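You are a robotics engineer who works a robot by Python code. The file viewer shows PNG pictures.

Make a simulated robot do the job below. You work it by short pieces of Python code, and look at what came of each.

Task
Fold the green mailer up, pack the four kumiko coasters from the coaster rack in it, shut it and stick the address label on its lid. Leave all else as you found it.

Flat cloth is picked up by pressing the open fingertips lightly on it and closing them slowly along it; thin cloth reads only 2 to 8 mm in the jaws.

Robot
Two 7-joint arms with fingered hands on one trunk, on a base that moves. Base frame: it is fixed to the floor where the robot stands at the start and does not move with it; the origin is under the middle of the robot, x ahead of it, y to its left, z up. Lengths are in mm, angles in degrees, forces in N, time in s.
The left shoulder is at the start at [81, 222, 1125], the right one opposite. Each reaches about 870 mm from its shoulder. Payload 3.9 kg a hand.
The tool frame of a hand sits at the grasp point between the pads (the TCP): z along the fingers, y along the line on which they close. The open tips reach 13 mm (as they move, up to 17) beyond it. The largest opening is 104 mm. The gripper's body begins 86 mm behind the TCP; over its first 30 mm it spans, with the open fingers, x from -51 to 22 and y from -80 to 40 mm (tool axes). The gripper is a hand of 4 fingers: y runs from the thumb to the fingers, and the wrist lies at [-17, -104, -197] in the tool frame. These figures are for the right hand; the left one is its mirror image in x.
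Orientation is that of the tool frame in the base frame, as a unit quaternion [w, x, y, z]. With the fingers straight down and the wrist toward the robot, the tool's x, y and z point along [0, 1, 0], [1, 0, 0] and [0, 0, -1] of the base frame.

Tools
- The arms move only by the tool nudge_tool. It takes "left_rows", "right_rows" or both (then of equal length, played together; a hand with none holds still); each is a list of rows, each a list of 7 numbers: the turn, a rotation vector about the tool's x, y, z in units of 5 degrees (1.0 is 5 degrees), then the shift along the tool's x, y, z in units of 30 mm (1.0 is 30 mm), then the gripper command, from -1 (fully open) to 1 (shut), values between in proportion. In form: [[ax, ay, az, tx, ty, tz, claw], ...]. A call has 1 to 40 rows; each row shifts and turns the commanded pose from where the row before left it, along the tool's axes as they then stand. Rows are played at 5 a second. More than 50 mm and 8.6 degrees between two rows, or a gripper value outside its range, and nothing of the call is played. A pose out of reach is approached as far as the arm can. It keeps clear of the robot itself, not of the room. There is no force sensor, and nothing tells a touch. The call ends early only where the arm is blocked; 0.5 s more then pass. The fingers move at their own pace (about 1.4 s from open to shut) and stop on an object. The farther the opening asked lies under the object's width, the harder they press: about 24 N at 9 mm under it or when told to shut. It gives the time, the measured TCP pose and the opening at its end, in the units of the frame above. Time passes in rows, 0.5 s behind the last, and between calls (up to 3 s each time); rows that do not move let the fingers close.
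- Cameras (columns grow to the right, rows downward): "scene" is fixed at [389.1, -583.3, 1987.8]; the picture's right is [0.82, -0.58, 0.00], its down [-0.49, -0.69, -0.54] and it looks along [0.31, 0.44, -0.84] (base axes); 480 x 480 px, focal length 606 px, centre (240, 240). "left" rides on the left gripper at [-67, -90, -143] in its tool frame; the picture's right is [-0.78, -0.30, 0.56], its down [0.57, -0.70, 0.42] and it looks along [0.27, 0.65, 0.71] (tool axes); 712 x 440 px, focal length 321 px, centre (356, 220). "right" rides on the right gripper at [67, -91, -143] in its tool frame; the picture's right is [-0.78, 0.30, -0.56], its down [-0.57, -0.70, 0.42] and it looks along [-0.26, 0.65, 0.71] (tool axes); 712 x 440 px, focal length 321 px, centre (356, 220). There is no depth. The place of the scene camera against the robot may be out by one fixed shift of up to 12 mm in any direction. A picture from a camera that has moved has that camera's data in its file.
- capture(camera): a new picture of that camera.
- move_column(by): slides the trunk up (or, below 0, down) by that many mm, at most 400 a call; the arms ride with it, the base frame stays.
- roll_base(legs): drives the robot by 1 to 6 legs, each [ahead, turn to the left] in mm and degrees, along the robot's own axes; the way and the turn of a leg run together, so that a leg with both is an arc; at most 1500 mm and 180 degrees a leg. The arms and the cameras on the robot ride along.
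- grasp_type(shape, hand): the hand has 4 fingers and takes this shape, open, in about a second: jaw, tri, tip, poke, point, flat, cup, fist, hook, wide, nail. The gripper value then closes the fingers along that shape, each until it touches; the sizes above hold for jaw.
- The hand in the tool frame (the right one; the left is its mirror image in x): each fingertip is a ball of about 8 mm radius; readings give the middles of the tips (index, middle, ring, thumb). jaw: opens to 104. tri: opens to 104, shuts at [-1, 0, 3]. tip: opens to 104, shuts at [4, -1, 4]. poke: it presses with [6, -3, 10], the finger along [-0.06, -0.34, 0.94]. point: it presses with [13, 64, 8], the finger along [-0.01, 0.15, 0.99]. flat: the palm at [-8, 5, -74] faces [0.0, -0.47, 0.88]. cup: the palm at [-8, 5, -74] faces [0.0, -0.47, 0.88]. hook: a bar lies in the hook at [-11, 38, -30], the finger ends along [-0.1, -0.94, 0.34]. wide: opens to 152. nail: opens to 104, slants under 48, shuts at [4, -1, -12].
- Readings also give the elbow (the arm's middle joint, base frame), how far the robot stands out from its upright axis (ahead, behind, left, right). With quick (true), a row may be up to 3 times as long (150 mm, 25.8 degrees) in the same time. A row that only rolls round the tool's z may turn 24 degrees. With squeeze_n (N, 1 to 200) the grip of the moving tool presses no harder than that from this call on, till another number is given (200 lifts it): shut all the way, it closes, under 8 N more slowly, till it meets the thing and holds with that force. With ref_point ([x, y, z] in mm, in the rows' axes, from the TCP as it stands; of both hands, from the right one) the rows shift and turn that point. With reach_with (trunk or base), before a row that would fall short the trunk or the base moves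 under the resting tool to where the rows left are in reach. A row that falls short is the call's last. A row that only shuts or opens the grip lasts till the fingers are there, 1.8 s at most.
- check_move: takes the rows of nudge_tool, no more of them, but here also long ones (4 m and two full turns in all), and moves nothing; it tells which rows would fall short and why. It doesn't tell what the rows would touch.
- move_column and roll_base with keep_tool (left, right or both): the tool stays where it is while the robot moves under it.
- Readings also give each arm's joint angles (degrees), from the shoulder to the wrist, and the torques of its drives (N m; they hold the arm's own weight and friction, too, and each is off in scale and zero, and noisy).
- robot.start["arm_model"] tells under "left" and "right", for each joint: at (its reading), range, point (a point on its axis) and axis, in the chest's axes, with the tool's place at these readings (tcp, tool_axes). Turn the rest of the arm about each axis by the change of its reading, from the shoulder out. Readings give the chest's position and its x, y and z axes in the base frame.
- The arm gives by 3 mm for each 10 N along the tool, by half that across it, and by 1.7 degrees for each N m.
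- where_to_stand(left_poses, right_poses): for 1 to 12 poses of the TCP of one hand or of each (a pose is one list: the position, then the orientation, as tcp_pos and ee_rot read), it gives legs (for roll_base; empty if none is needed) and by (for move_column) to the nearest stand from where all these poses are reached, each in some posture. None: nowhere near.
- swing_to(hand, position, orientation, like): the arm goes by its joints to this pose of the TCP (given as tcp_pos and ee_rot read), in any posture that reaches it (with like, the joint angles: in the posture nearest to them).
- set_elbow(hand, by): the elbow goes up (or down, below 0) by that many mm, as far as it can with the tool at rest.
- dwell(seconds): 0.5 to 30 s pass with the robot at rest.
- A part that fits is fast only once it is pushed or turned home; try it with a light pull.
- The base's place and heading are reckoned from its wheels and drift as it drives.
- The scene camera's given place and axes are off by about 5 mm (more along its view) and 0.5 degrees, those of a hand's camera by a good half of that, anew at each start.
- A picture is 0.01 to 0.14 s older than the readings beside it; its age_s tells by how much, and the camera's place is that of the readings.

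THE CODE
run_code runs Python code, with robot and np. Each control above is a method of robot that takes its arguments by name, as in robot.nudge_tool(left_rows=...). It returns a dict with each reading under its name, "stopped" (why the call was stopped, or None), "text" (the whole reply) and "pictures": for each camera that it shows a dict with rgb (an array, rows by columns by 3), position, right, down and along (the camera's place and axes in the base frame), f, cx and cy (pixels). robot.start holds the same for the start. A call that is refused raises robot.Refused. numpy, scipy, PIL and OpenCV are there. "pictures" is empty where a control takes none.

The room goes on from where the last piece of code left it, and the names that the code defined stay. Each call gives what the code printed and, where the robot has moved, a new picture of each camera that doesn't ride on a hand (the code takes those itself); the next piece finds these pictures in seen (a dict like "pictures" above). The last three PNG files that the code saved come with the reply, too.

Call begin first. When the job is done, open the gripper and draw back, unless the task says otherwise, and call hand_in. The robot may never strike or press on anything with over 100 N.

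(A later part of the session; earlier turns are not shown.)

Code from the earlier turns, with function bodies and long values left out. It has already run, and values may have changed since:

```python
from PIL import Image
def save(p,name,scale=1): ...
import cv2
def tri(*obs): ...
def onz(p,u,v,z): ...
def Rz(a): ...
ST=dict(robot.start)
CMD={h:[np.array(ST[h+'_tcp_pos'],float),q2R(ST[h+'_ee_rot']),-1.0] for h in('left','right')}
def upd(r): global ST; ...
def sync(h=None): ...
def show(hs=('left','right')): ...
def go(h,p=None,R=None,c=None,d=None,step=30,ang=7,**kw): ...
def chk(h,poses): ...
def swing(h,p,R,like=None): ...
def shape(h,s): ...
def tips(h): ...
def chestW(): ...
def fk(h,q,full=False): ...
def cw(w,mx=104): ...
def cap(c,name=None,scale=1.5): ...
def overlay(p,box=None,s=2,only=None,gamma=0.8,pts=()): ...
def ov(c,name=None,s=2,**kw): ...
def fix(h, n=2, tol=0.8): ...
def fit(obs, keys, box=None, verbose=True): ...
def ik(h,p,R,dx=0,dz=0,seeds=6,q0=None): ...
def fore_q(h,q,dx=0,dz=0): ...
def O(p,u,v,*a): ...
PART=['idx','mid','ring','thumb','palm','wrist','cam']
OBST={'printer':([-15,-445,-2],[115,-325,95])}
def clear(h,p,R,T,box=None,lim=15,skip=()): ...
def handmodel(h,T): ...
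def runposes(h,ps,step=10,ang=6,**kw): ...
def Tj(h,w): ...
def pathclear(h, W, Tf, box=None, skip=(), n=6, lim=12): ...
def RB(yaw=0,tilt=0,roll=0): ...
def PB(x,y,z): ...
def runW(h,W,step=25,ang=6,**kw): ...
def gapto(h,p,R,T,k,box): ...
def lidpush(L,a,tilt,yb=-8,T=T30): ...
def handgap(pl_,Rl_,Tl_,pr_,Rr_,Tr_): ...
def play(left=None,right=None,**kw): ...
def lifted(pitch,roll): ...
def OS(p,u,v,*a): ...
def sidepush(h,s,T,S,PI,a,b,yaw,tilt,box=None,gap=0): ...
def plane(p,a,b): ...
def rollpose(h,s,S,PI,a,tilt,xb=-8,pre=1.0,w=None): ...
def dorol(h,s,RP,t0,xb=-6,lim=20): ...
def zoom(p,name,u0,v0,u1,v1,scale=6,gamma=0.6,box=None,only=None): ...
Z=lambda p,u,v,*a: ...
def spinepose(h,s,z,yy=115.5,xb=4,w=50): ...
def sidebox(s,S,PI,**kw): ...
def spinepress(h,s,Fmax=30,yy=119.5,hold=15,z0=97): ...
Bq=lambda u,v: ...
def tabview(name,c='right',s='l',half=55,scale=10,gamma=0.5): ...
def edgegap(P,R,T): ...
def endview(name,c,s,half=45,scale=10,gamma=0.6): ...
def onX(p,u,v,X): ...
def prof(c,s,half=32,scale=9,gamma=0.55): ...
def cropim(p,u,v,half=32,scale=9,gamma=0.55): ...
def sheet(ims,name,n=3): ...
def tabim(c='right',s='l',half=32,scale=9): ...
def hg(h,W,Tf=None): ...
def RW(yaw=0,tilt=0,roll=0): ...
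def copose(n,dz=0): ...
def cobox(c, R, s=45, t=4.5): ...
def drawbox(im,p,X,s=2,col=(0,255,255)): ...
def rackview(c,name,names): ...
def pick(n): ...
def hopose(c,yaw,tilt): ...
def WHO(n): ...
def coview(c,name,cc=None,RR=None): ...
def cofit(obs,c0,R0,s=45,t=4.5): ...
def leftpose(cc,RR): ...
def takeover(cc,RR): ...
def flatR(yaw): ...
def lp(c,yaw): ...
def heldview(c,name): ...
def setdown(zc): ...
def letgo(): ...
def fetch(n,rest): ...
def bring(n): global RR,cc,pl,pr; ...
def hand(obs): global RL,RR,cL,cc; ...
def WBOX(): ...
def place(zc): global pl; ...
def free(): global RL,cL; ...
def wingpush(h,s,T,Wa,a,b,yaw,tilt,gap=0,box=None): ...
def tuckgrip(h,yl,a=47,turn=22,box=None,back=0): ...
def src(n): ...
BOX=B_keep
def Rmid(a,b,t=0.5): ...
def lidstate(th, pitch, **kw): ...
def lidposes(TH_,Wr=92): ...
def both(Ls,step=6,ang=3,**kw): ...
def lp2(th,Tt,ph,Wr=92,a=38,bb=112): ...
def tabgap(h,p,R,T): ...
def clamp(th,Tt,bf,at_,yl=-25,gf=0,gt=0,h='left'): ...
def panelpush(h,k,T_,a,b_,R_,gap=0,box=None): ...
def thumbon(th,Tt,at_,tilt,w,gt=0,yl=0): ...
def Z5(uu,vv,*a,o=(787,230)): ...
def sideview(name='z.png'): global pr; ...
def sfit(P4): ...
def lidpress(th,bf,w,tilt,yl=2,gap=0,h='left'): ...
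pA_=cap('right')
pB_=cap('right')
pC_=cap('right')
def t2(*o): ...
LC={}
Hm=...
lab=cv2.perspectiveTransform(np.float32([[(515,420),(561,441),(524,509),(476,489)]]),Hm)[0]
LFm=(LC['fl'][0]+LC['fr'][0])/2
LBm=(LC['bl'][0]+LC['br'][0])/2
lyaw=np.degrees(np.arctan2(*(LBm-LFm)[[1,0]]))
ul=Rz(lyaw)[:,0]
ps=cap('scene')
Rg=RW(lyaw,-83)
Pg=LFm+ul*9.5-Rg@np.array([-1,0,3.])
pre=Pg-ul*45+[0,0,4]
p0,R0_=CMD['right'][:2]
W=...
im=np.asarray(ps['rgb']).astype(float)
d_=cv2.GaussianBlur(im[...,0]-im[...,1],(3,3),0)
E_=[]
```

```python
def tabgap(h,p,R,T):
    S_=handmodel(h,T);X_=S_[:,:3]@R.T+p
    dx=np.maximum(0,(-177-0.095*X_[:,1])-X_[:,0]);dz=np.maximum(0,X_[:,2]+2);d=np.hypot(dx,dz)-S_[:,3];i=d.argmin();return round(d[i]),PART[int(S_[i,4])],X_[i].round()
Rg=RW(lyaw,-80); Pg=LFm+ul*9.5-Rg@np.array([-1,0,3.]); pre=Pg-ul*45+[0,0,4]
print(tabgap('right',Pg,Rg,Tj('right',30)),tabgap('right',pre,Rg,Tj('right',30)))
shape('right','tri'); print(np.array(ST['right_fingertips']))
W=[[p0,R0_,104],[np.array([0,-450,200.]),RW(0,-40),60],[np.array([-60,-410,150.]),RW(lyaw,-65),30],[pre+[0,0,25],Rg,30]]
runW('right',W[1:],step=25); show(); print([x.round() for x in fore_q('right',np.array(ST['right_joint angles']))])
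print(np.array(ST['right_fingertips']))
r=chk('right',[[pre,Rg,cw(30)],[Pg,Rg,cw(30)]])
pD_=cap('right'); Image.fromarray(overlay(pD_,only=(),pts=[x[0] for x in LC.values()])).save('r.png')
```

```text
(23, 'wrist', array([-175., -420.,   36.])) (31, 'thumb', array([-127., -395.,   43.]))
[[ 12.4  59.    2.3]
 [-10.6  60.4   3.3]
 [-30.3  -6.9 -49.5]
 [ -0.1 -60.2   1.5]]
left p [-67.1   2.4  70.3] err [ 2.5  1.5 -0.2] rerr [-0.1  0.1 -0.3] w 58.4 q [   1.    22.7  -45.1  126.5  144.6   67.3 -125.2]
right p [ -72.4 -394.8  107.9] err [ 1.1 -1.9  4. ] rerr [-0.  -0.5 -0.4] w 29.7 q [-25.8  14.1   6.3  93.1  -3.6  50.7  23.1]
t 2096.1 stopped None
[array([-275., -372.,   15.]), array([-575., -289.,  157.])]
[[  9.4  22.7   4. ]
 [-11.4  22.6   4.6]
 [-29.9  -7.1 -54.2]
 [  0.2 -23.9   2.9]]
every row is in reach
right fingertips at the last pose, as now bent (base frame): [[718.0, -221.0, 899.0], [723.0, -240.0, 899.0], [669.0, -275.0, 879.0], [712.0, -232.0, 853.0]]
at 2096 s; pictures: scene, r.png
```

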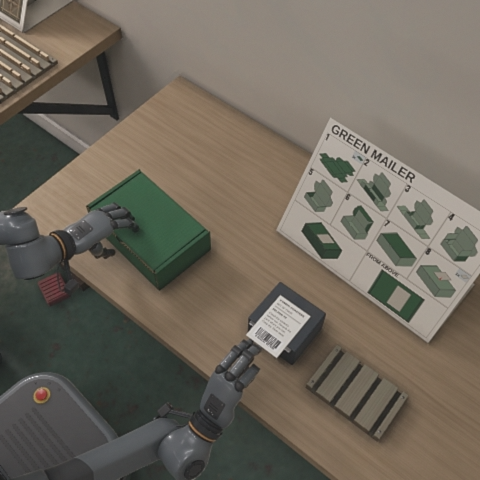

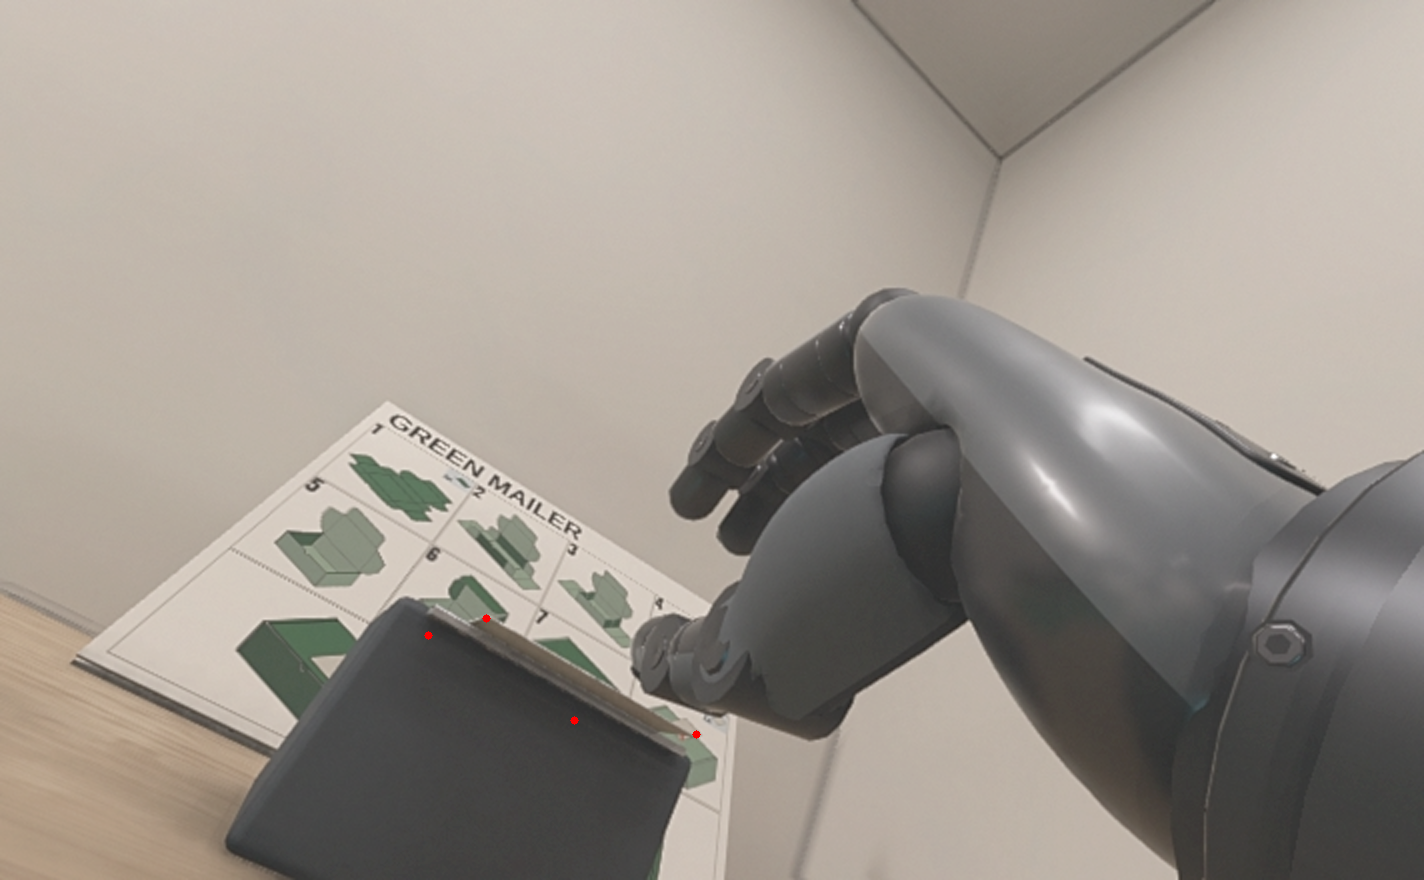

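```python
upd(robot.dwell(seconds=30)); upd(robot.dwell(seconds=15))
pl0=cap('left')
sync('left'); CMD['left'][2]=cw(58); p0,R0_=CMD['left'][:2]
runW('left',[[p0+[0,0,8],R0_,58]],step=2); runW('left',[[p0+[-10,0,45],R0_,58]],step=10)
upd(robot.dwell(seconds=3))
pl=cap('left'); save(pl,'l.png',2); ps=cap('scene'); zoom(ps,'z.png',60,150,240,310,scale=6,gamma=0.7); show()
```

```text
left p [-78.9  -0.4 114. ] err [-1.6 -2.8 -1.1] rerr [ 0.  -0.  -0.2] w 59.0 q [   1.8   22.2  -44.2  133.1  147.1   73.2 -130.2]
right p [ -72.4 -395.3  108.2] err [ 1.2 -2.4  4.3] rerr [ 0.  -0.2 -0.2] w 29.7 q [-25.9  14.3   6.3  93.3  -3.6  50.4  23.3]
t 2146.5 stopped None
at 2146 s; pictures: scene, l.png, z.png
```

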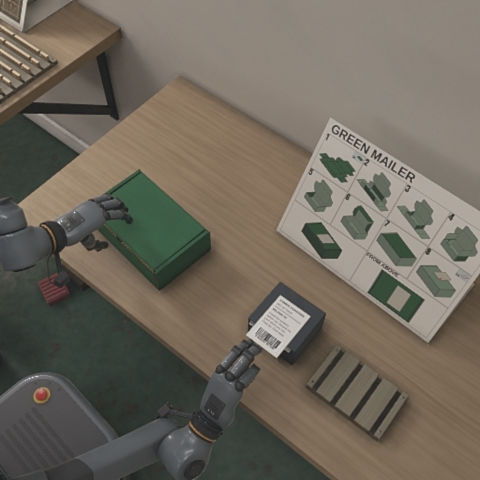

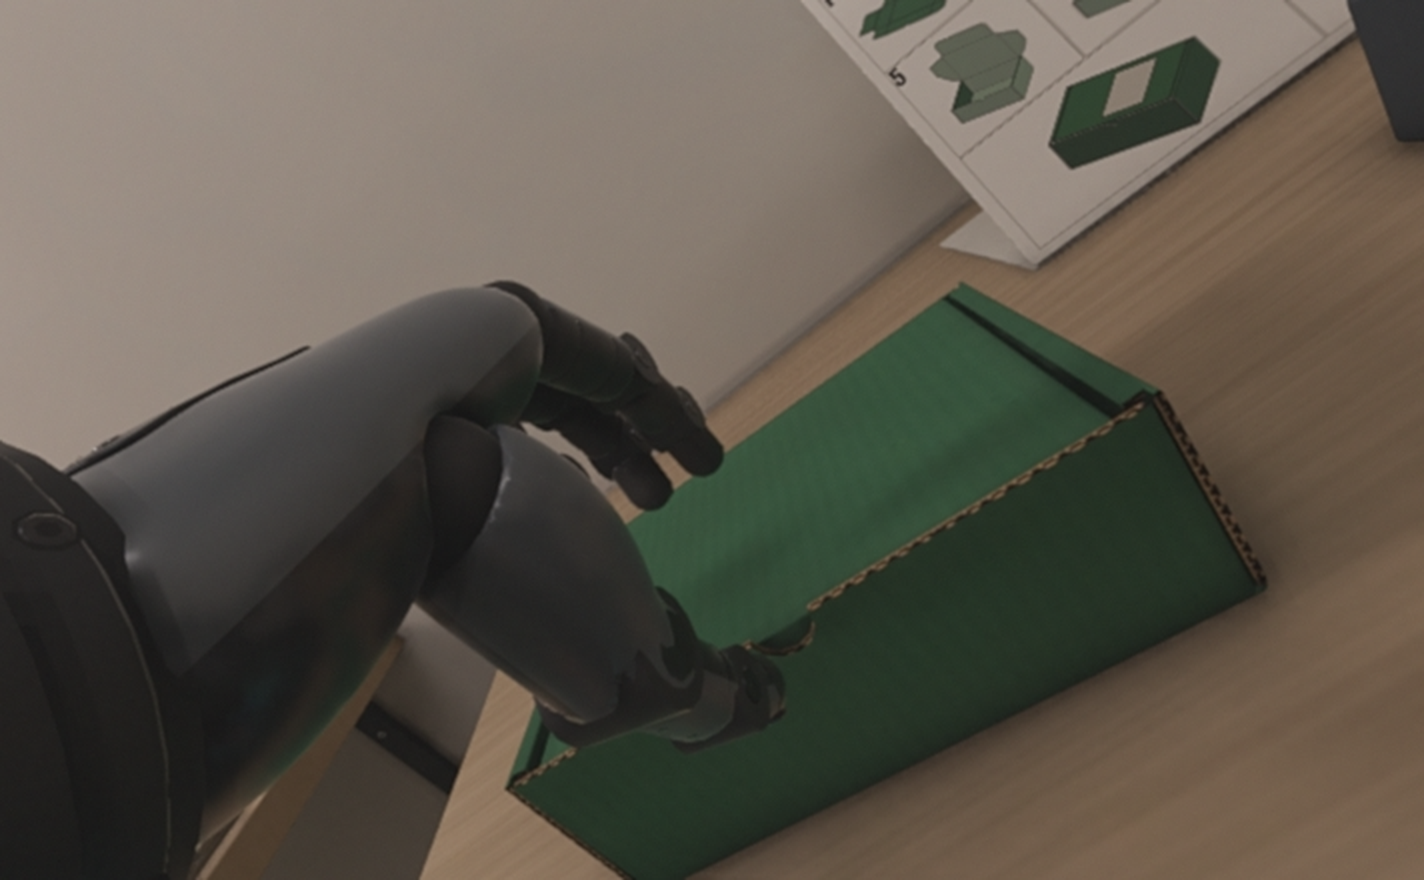

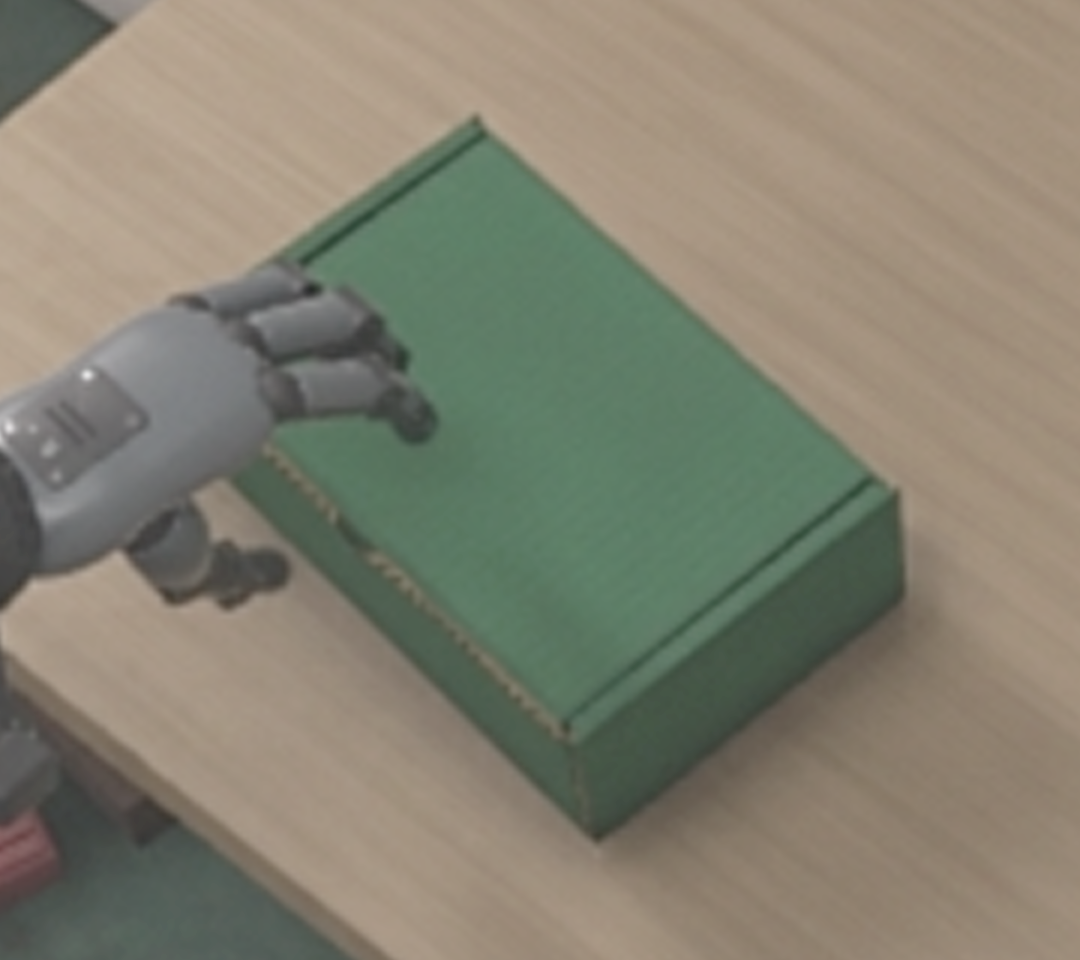

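```python
obs=[O(pl,1265,588,'floor',-78,-122.2,-1.4),O(pl,1158,391,'Sr',78.6,-76.6,-1.4),O(pl,962,283,'Sr',78.6,76.6,-1.4),O(pl,507,788,'Sl',78.6,76.6,-1.4)]+[(ps,60+a_/6,150+b_/6)+k for a_,b_,k in [(600,840,('floor',-78,-122.2,-1.4)),(905,597,('floor',78,-122.2,-1.4)),(898,490,('Sr',78.6,76.6,-1.4)),(478,115,('Sl',78.6,-76.6,-1.4))]]
BOX.update(B=90,L=90.7,T=90,Wl=89,Wr=89); BOX.update(fit(obs,['x','y','z','yaw']))
sync('left'); p0,R0_=CMD['left'][:2]; CMD['left'][2]=cw(58)
Rv=RB(-70,-22); pv=PB(10,170,190)
WL=[[p0,R0_,58],[p0+[15,40,55],R0_,58],[np.array([-20,120,190.]),Rmid(R0_,Rv),58],[pv,Rv,58]]
pathclear('left',WL,lambda w:Tj('left',w)); r=chk('left',[[q[0],q[1],cw(58)] for q in WL[1:]]); assert 'every row' in r['text']
runW('left',WL[1:],step=25); show()
pl=ov('left','l.png',only=('floor','F','L','Sl','Sr'))
```

```text
{'x': 7.6, 'y': -2.5, 'z': -1.8, 'yaw': -0.9} res [ 3.   1.5 -2.3 -0.8 -1.1  0.9  0.1 -0.6  0.8  1.   1.3 -0.3  1.  -1.2 -0.  -0.7]
[-64.  40. 169.] {} ik 0.0 4.0 fore [-240.  112.  315.] elb [-478.  278.  134.]
[-20. 120. 190.] {} ik 0.0 0.2 fore [-164.  191.  362.] elb [-288.  408.  596.]
[ 20. 167. 190.] {} ik 0.0 31.1 fore [-42. 298. 378.] elb [-326.  485.  415.]
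left hand would fall short: row 2, 3 (row 2: joint 5 at its end (1 is at the shoulder); short by 83.0 mm and 31.0 degrees; another posture of the arm reaches the last pose; with reach_with the robot looks for a place from which the rows are in reach)
left fingertips at the last pose, as now bent (base frame): [[665.0, 292.0, 1002.0], [683.0, 303.0, 1003.0], [702.0, 315.0, 1005.0], [639.0, 357.0, 974.0]]
Traceback (most recent call last):
  File "code323", line 6, in <module>
    pathclear('left',WL,lambda w:Tj('left',w)); r=chk('left',[[q[0],q[1],cw(58)] for q in WL[1:]]); assert 'every row' in r['text']
                                                                                                           ^^^^^^^^^^^^^^^^^^^^^^^^
AssertionError
at 2146 s; pictures: scene
```

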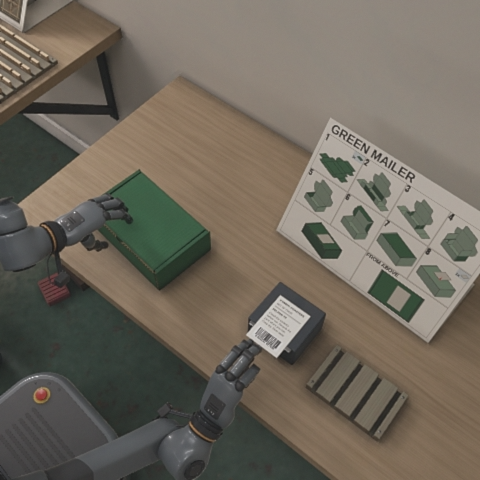

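```python
pA=np.array([-10,130,230.]); eA=ik('left',pA,R0_,seeds=1); print(eA[0],eA[1].round())
pv=PB(10,170,215)
cp,cR=chestW()
for q0_ in ([25,55,-30,100,-45,60,80],[20,55,-15,100,125,-60,-60]):
    eB=ik('left',pv,Rv,seeds=1,q0=q0_); print(eB[0],eB[1].round(),eB[2])
    for t in np.linspace(0,1,7):
        q=eA[1]+(eB[1]-eA[1])*t; P_,Q_=fk('left',q); print('  ',(cR@P_+cp).round(),[x.round() for x in fore_q('left',q)],clear('left',cR@P_+cp,cR@Q_,Tj('left',58),lim=40))
r=chk('left',[[p0+[15,30,55],R0_,cw(58)],[pA,R0_,cw(58)]])
```

```text
20.3 [  -4.   -1.  -11.  140.  164.   69. -172.]
0.0 [ 31.  68. -35.  91. -53.  53. 111.] 52.5
   [-11. 124. 229.] [array([-205.,  179.,  355.]), array([-459.,  216.,  129.])] {}
   [ 48. 223. 251.] [array([-171.,  161.,  331.]), array([-429.,  271.,  135.])] {}
   [ 65. 273. 365.] [array([-138.,  160.,  305.]), array([-397.,  323.,  154.])] {}
   [ 30. 215. 470.] [array([-102.,  179.,  282.]), array([-369.,  371.,  187.])] {}
   [-16. 110. 457.] [array([-66., 222., 270.]), array([-347.,  413.,  230.])] {}
   [-21.  75. 339.] [array([-32., 287., 277.]), array([-334.,  448.,  282.])] {}
   [ 20. 167. 215.] [array([ -8., 369., 309.]), array([-333.,  474.,  338.])] {}
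0.0 [ 25.  63. -18. 111. 107. -57. -42.] 33.2
   [-11. 124. 229.] [array([-205.,  179.,  355.]), array([-459.,  216.,  129.])] {}
   [ 47. 128. 289.] [array([-181.,  176.,  345.]), array([-434.,  268.,  134.])] {}
   [ 71. 101. 346.] [array([-156.,  182.,  338.]), array([-407.,  319.,  150.])] {}
   [ 66.  57. 364.] [array([-129.,  197.,  336.]), array([-382.,  365.,  178.])] {}
   [ 47.  35. 330.] [array([-102.,  223.,  343.]), array([-362.,  407.,  216.])] {}
   [ 31.  68. 266.] [array([-77., 257., 361.]), array([-348.,  441.,  262.])] {}
   [ 20. 167. 215.] [array([-56., 299., 393.]), array([-343.,  469.,  314.])] {}
left hand would fall short: row 2 (row 2: joint 5, 7 at its end (1 is at the shoulder); short by 66.0 mm and 0.0 degrees; another posture of the arm reaches the last pose; with reach_with the robot looks for a place from which the rows are in reach)
left fingertips at the last pose, as now bent (base frame): [[668.0, 282.0, 1046.0], [664.0, 302.0, 1047.0], [659.0, 324.0, 1050.0], [602.0, 280.0, 1010.0]]
at 2146 s; pictures: scene
```

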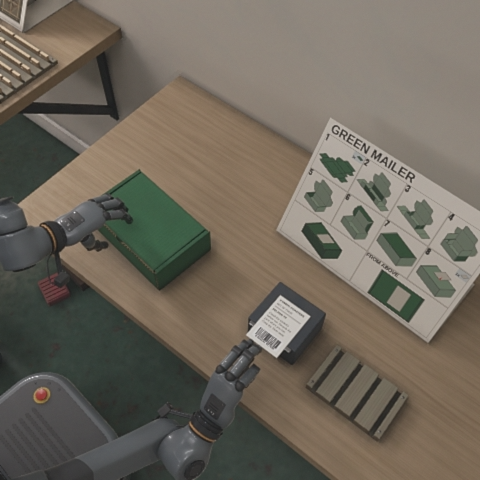

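```python
pA=p0+[35,15,75]; r=chk('left',[[pA,R0_,cw(58)]]); assert 'every row' in r['text']
runW('left',[[pA,R0_,58]],step=25)
qA=np.array(ST['left_joint angles'])
zmin=[]
for t in np.linspace(0,1,11):
    P_,Q_=fk('left',qA+(eB[1]-qA)*t); zmin.append((round((cR@P_+cp)[2]),clear('left',cR@P_+cp,cR@Q_,Tj('left',58),lim=40)))
print(zmin)
swing('left',pv,Rv,like=eB[1]); sync(); show()
pl=ov('left','l.png',only=('floor','F','L','Sl','Sr'))
```

```text
every row is in reach
left fingertips at the last pose, as now bent (base frame): [[657.0, 162.0, 1005.0], [653.0, 183.0, 1006.0], [647.0, 204.0, 1009.0], [591.0, 160.0, 968.0]]
[(191, {}), (223, {}), (259, {}), (290, {}), (311, {}), (318, {}), (309, {}), (288, {}), (261, {}), (234, {}), (215, {})]
left p [ 21.4 167.1 214.9] err [0. 0. 0.] rerr [0. 0. 0.] w 59.0 q [ 24.6  62.  -16.9 110.8 106.  -58.4 -41.4]
right p [ -73.1 -396.1  108.1] err [0. 0. 0.] rerr [0. 0. 0.] w 29.7 q [-25.9  14.3   6.3  93.2  -3.6  50.5  23.2]
t 2151.1 stopped None
at 2151 s; pictures: scene, l.png
```

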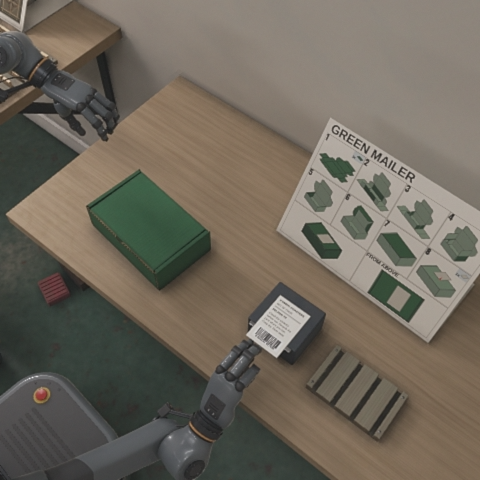

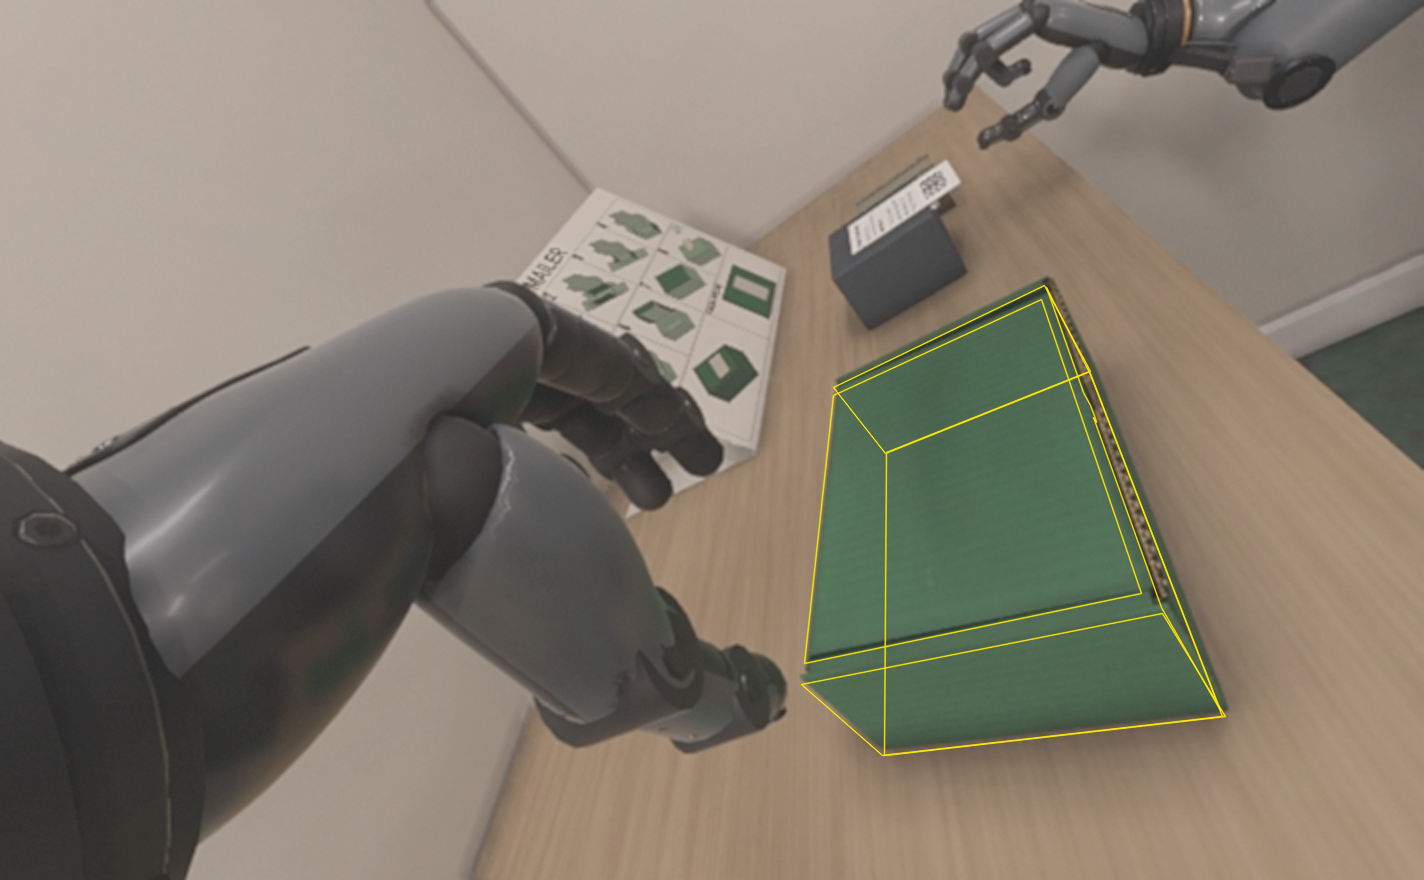

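```python
CMD['right'][2]=cw(30)
runW('right',[[pre,Rg,30]],step=10); fix('right')
runW('right',[[Pg-ul*15,Rg,30]],step=8); fix('right'); runW('right',[[Pg,Rg,30]],step=4); fix('right')
print(tips('right').round(1)); print(((tips('right')-LFm)@Rz(lyaw)).round(1))
pD_=cap('right'); Image.fromarray(overlay(pD_,only=(),pts=[x[0] for x in LC.values()])).save('r.png')
pl=cap('left'); zoom(pl,'z.png',390,0,600,180,scale=5,gamma=0.7); show()
```

```text
[[ -22.1 -376.8   97.4]
 [ -19.4 -397.4   97.3]
 [ -80.3 -422.4   78.5]
 [ -30.4 -387.2   51.8]]
[[ 14.2  12.2  23. ]
 [ 14.9  -8.6  22.9]
 [-48.  -27.7   4.1]
 [  5.1   2.6 -22.6]]
left p [ 21.6 166.7 214.7] err [ 0.2 -0.3 -0.2] rerr [0. 0. 0.] w 59.0 q [ 24.7  62.  -17.  110.8 106.  -58.3 -41.4]
right p [ -29.  -387.1   75.8] err [-0.3  1.6  0.9] rerr [-0.4  0.   0.4] w 29.7 q [-16.9  14.8   4.3  81.8  -2.7  52.7  20.4]
t 2157.0 stopped None
at 2157 s; pictures: scene, r.png, z.png
```

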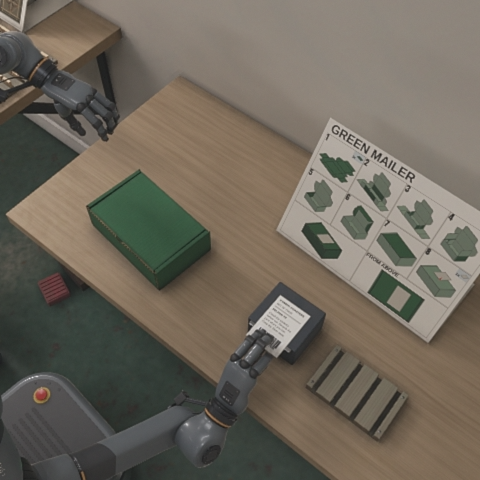

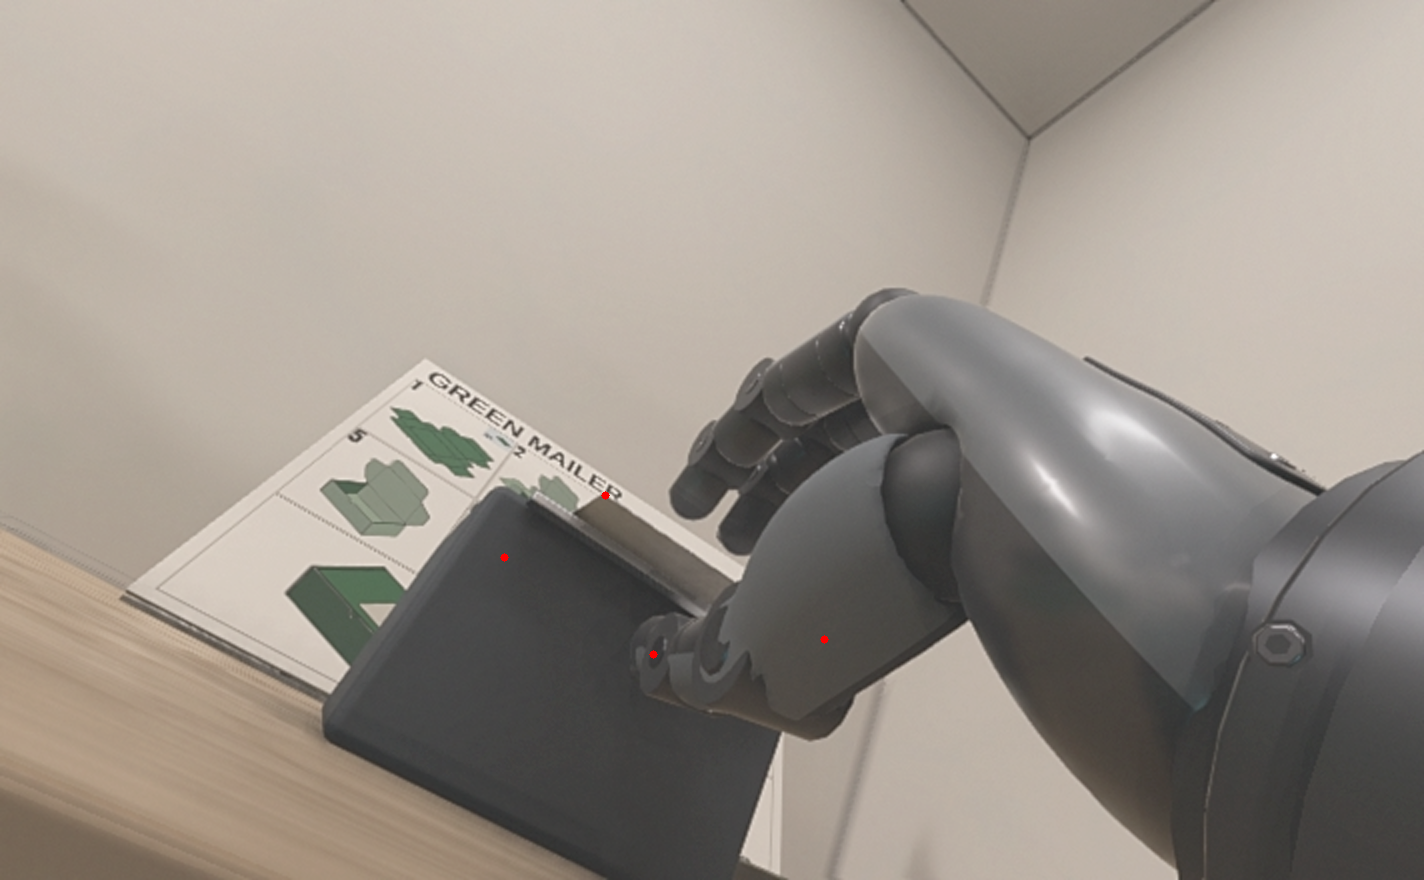

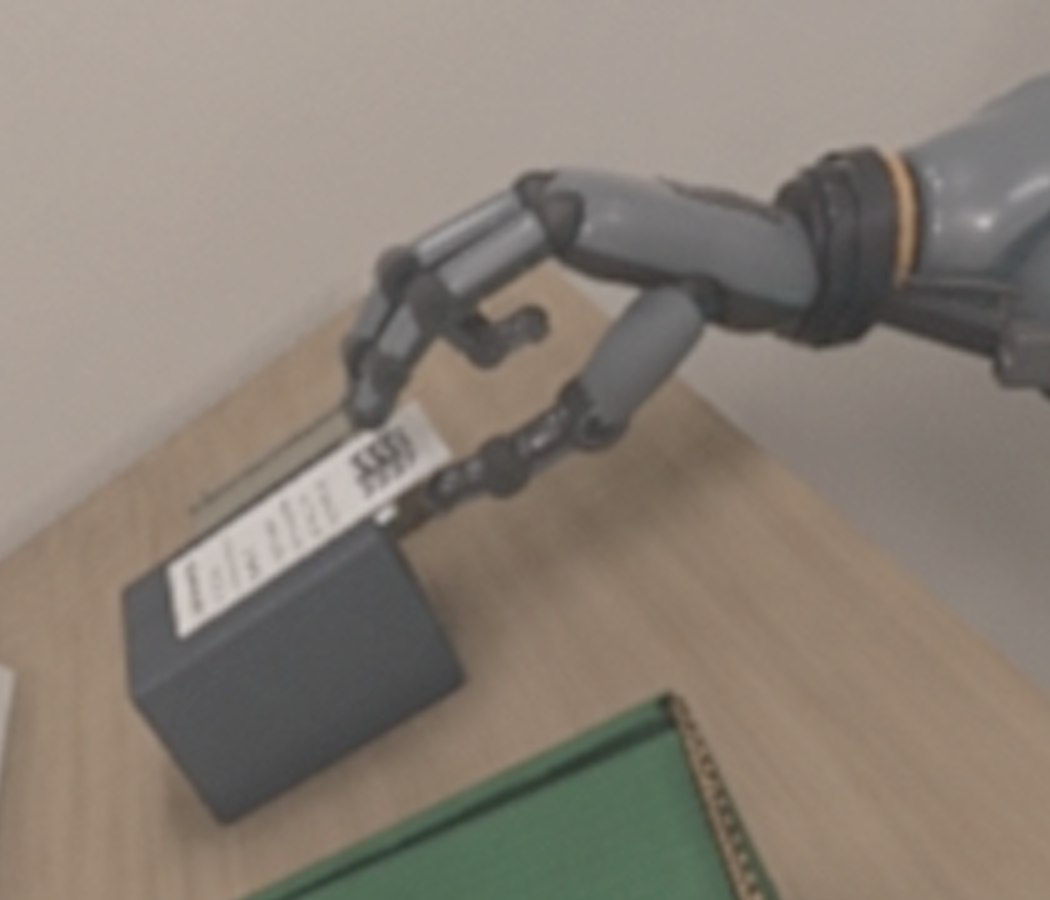

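```python
Pg2=Pg+ul*2.5+[0,0,0.3]
runW('right',[[Pg2,Rg,30]],step=2); runW('right',[[Pg2,Rg,22],[Pg2,Rg,16],[Pg2,Rg,10],[Pg2,Rg,5]],squeeze_n=10); go('right',c=1,squeeze_n=10); upd(robot.dwell(seconds=0.7))
print(((tips('right')-LFm)@Rz(lyaw)).round(1)); print(np.array(ST['right_fingertips']))
pl=cap('left'); zoom(pl,'z0.png',390,0,600,180,scale=5,gamma=0.7)
Rg2=RW(lyaw,-86)
runposes('right',[[Pg2+[0,0,4],Rg],[Pg2+[0,0,12],RW(lyaw,-83)],[Pg2+[0,0,30]-ul*4,Rg2]],step=3)
pD_=cap('right'); save(pD_,'r.png',2)
pl=cap('left'); zoom(pl,'z.png',390,0,600,180,scale=5,gamma=0.7); show()
```

```text
[[ 15.6   9.3   6.7]
 [ 14.5  -8.4   6.7]
 [-51.3 -28.3   6.8]
 [ 11.7   1.9  -5.8]]
[[  7.1   6.    4.4]
 [-10.6   5.7   3.2]
 [-30.1  -5.5 -61.7]
 [ -0.2  -7.    2.6]]
left p [ 21.6 166.7 214.7] err [ 0.2 -0.3 -0.2] rerr [0. 0. 0.] w 59.0 q [ 24.7  62.  -17.  110.8 106.  -58.3 -41.4]
right p [ -29.7 -390.3  104.6] err [ 0.5 -1.5 -0.6] rerr [ 0.  -0.1  0.2] w 0.0 q [-16.2  14.    5.3  83.   -1.4  56.5  20.2]
t 2165.0 stopped None
at 2165 s; pictures: scene, z0.png, r.png, z.png
```

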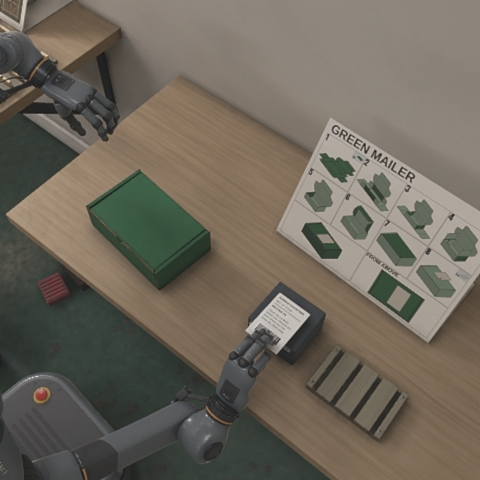

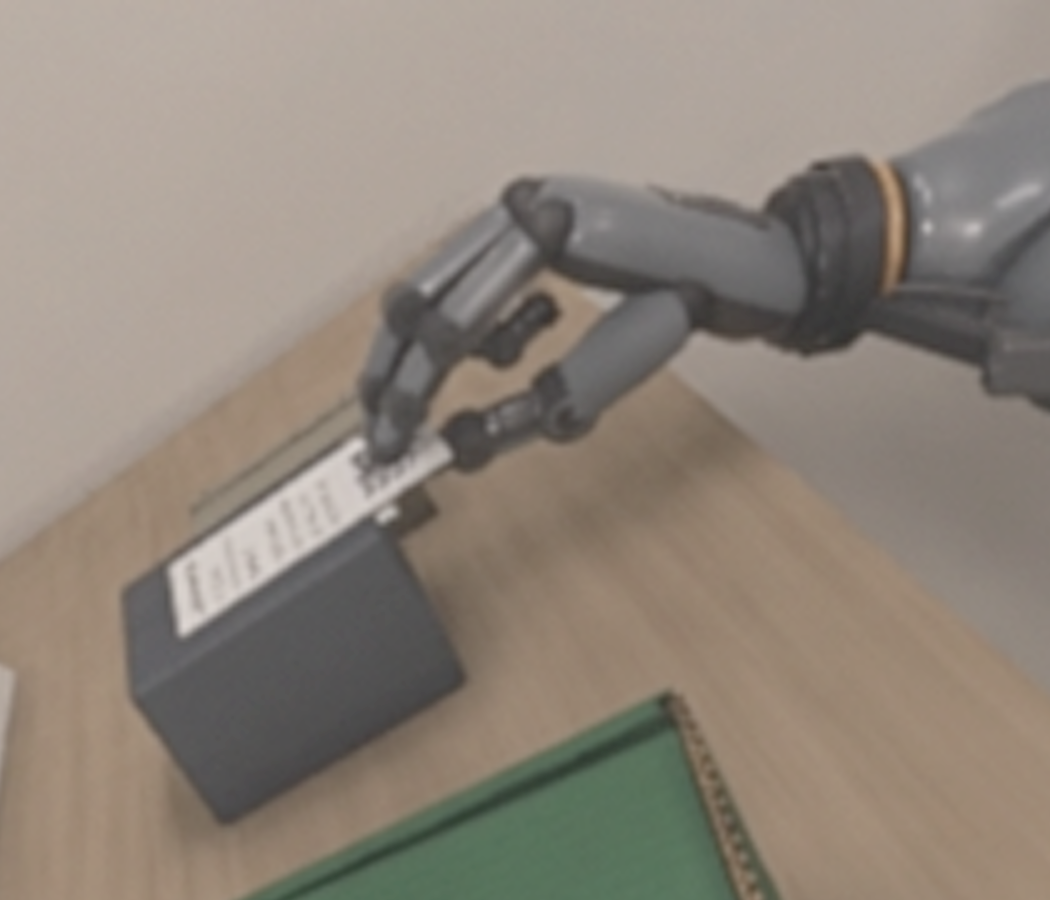

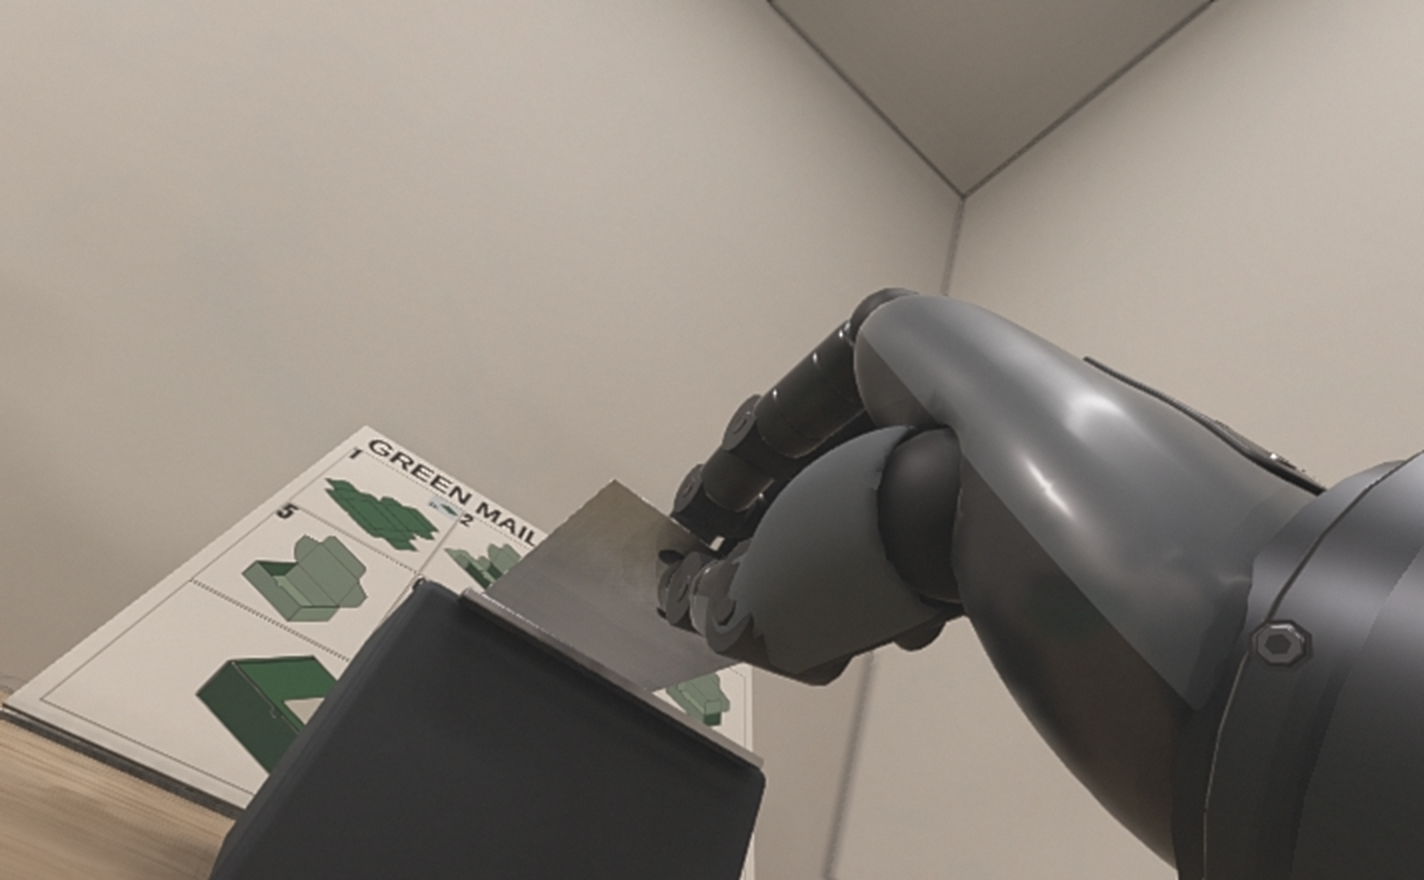

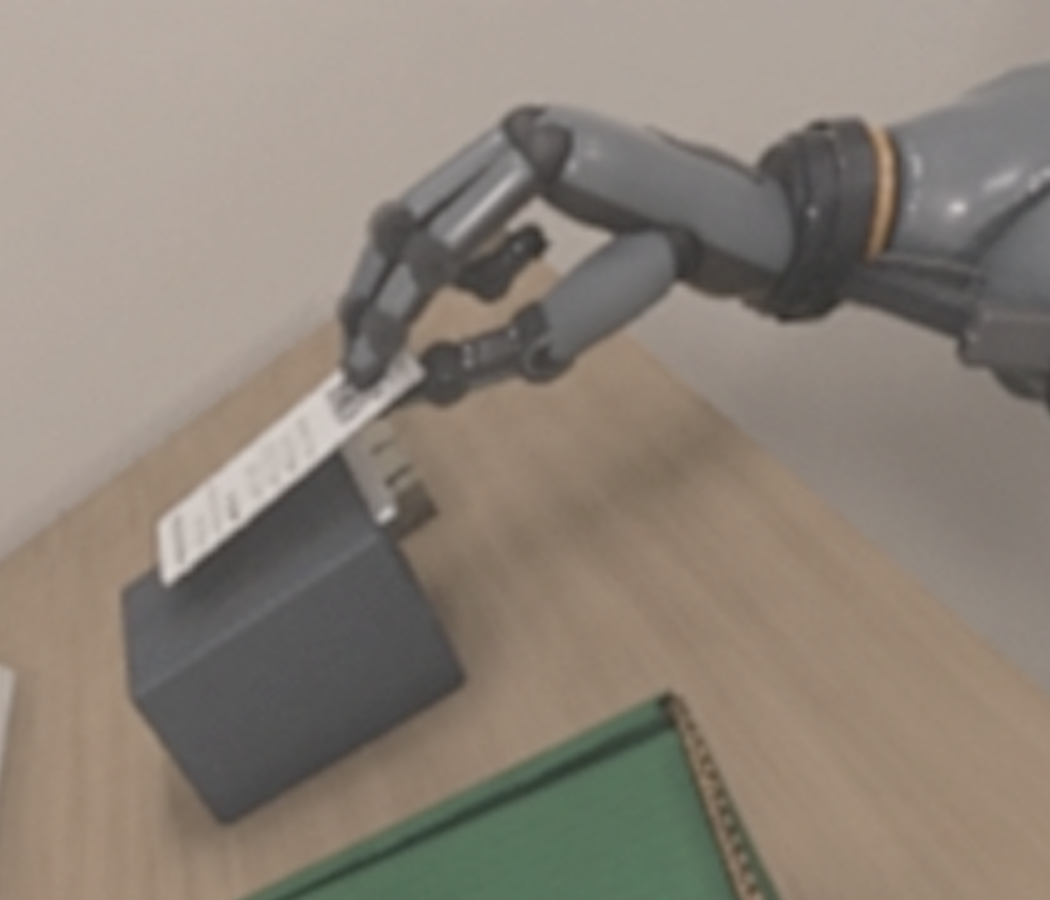

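```python
u=Rz(BOX['yaw'])[:,0]; v=Rz(BOX['yaw'])[:,1]
Rh=RB(0,-85); Ph=PB(-47,-19.6,150)
W=[[CMD['right'][0],Rg2,0],[np.array([-32,-388,150.]),Rg2,0],[np.array([-30,-220,160.]),Rmid(Rg2,Rh),0],[Ph,Rh,0]]
pathclear('right',W,lambda w:Tj('right',w)); print(hg('right',W)); print([tabgap('right',q[0],q[1],Tj('right',0))[0] for q in W])
r=chk('right',[[q[0],q[1],1.] for q in W[1:]]+[[PB(-47,-19.6,100),RB(0,-80),1.]]); assert 'every row' in r['text']
runposes('right',W[1:],step=14); fix('right')
pr=cap('right'); save(pr,'r.png',2); pl=cap('left'); save(pl,'l.png',2); ps=cap('scene'); show()
```

```text
[ -32. -388.  150.] {'table': (-26, 'wrist'), 'printer': (21, 'thumb')} ik 0.0 30.1 fore [-221. -369.   34.] elb [-529. -262.  138.]
[ -30. -220.  160.] {} ik 0.0 24.5 fore [-239. -184.   76.] elb [-572. -217.  147.]
[-40. -21. 150.] {} ik 0.0 23.4 fore [-270.    2.  105.] elb [-544. -200.  139.]
[501, 334, 153]
[31, 61, 61, 49]
every row is in reach
right fingertips at the last pose, as now bent (base frame): [[636.0, 137.0, 904.0], [638.0, 119.0, 904.0], [574.0, 89.0, 905.0], [633.0, 130.0, 892.0]]
left p [ 21.7 166.8 214.7] err [ 0.3 -0.3 -0.2] rerr [0. 0. 0.] w 59.0 q [ 24.7  62.  -16.9 110.8 106.  -58.4 -41.4]
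right p [-38.1 -20.4 150. ] err [1.6 1.  0. ] rerr [-0.4 -0.1  0.5] w 0.0 q [-11.4  11.5 -48.8 106.9  49.2  53.8 -64.5]
t 2172.9 stopped None
at 2173 s; pictures: scene, r.png, l.png
```

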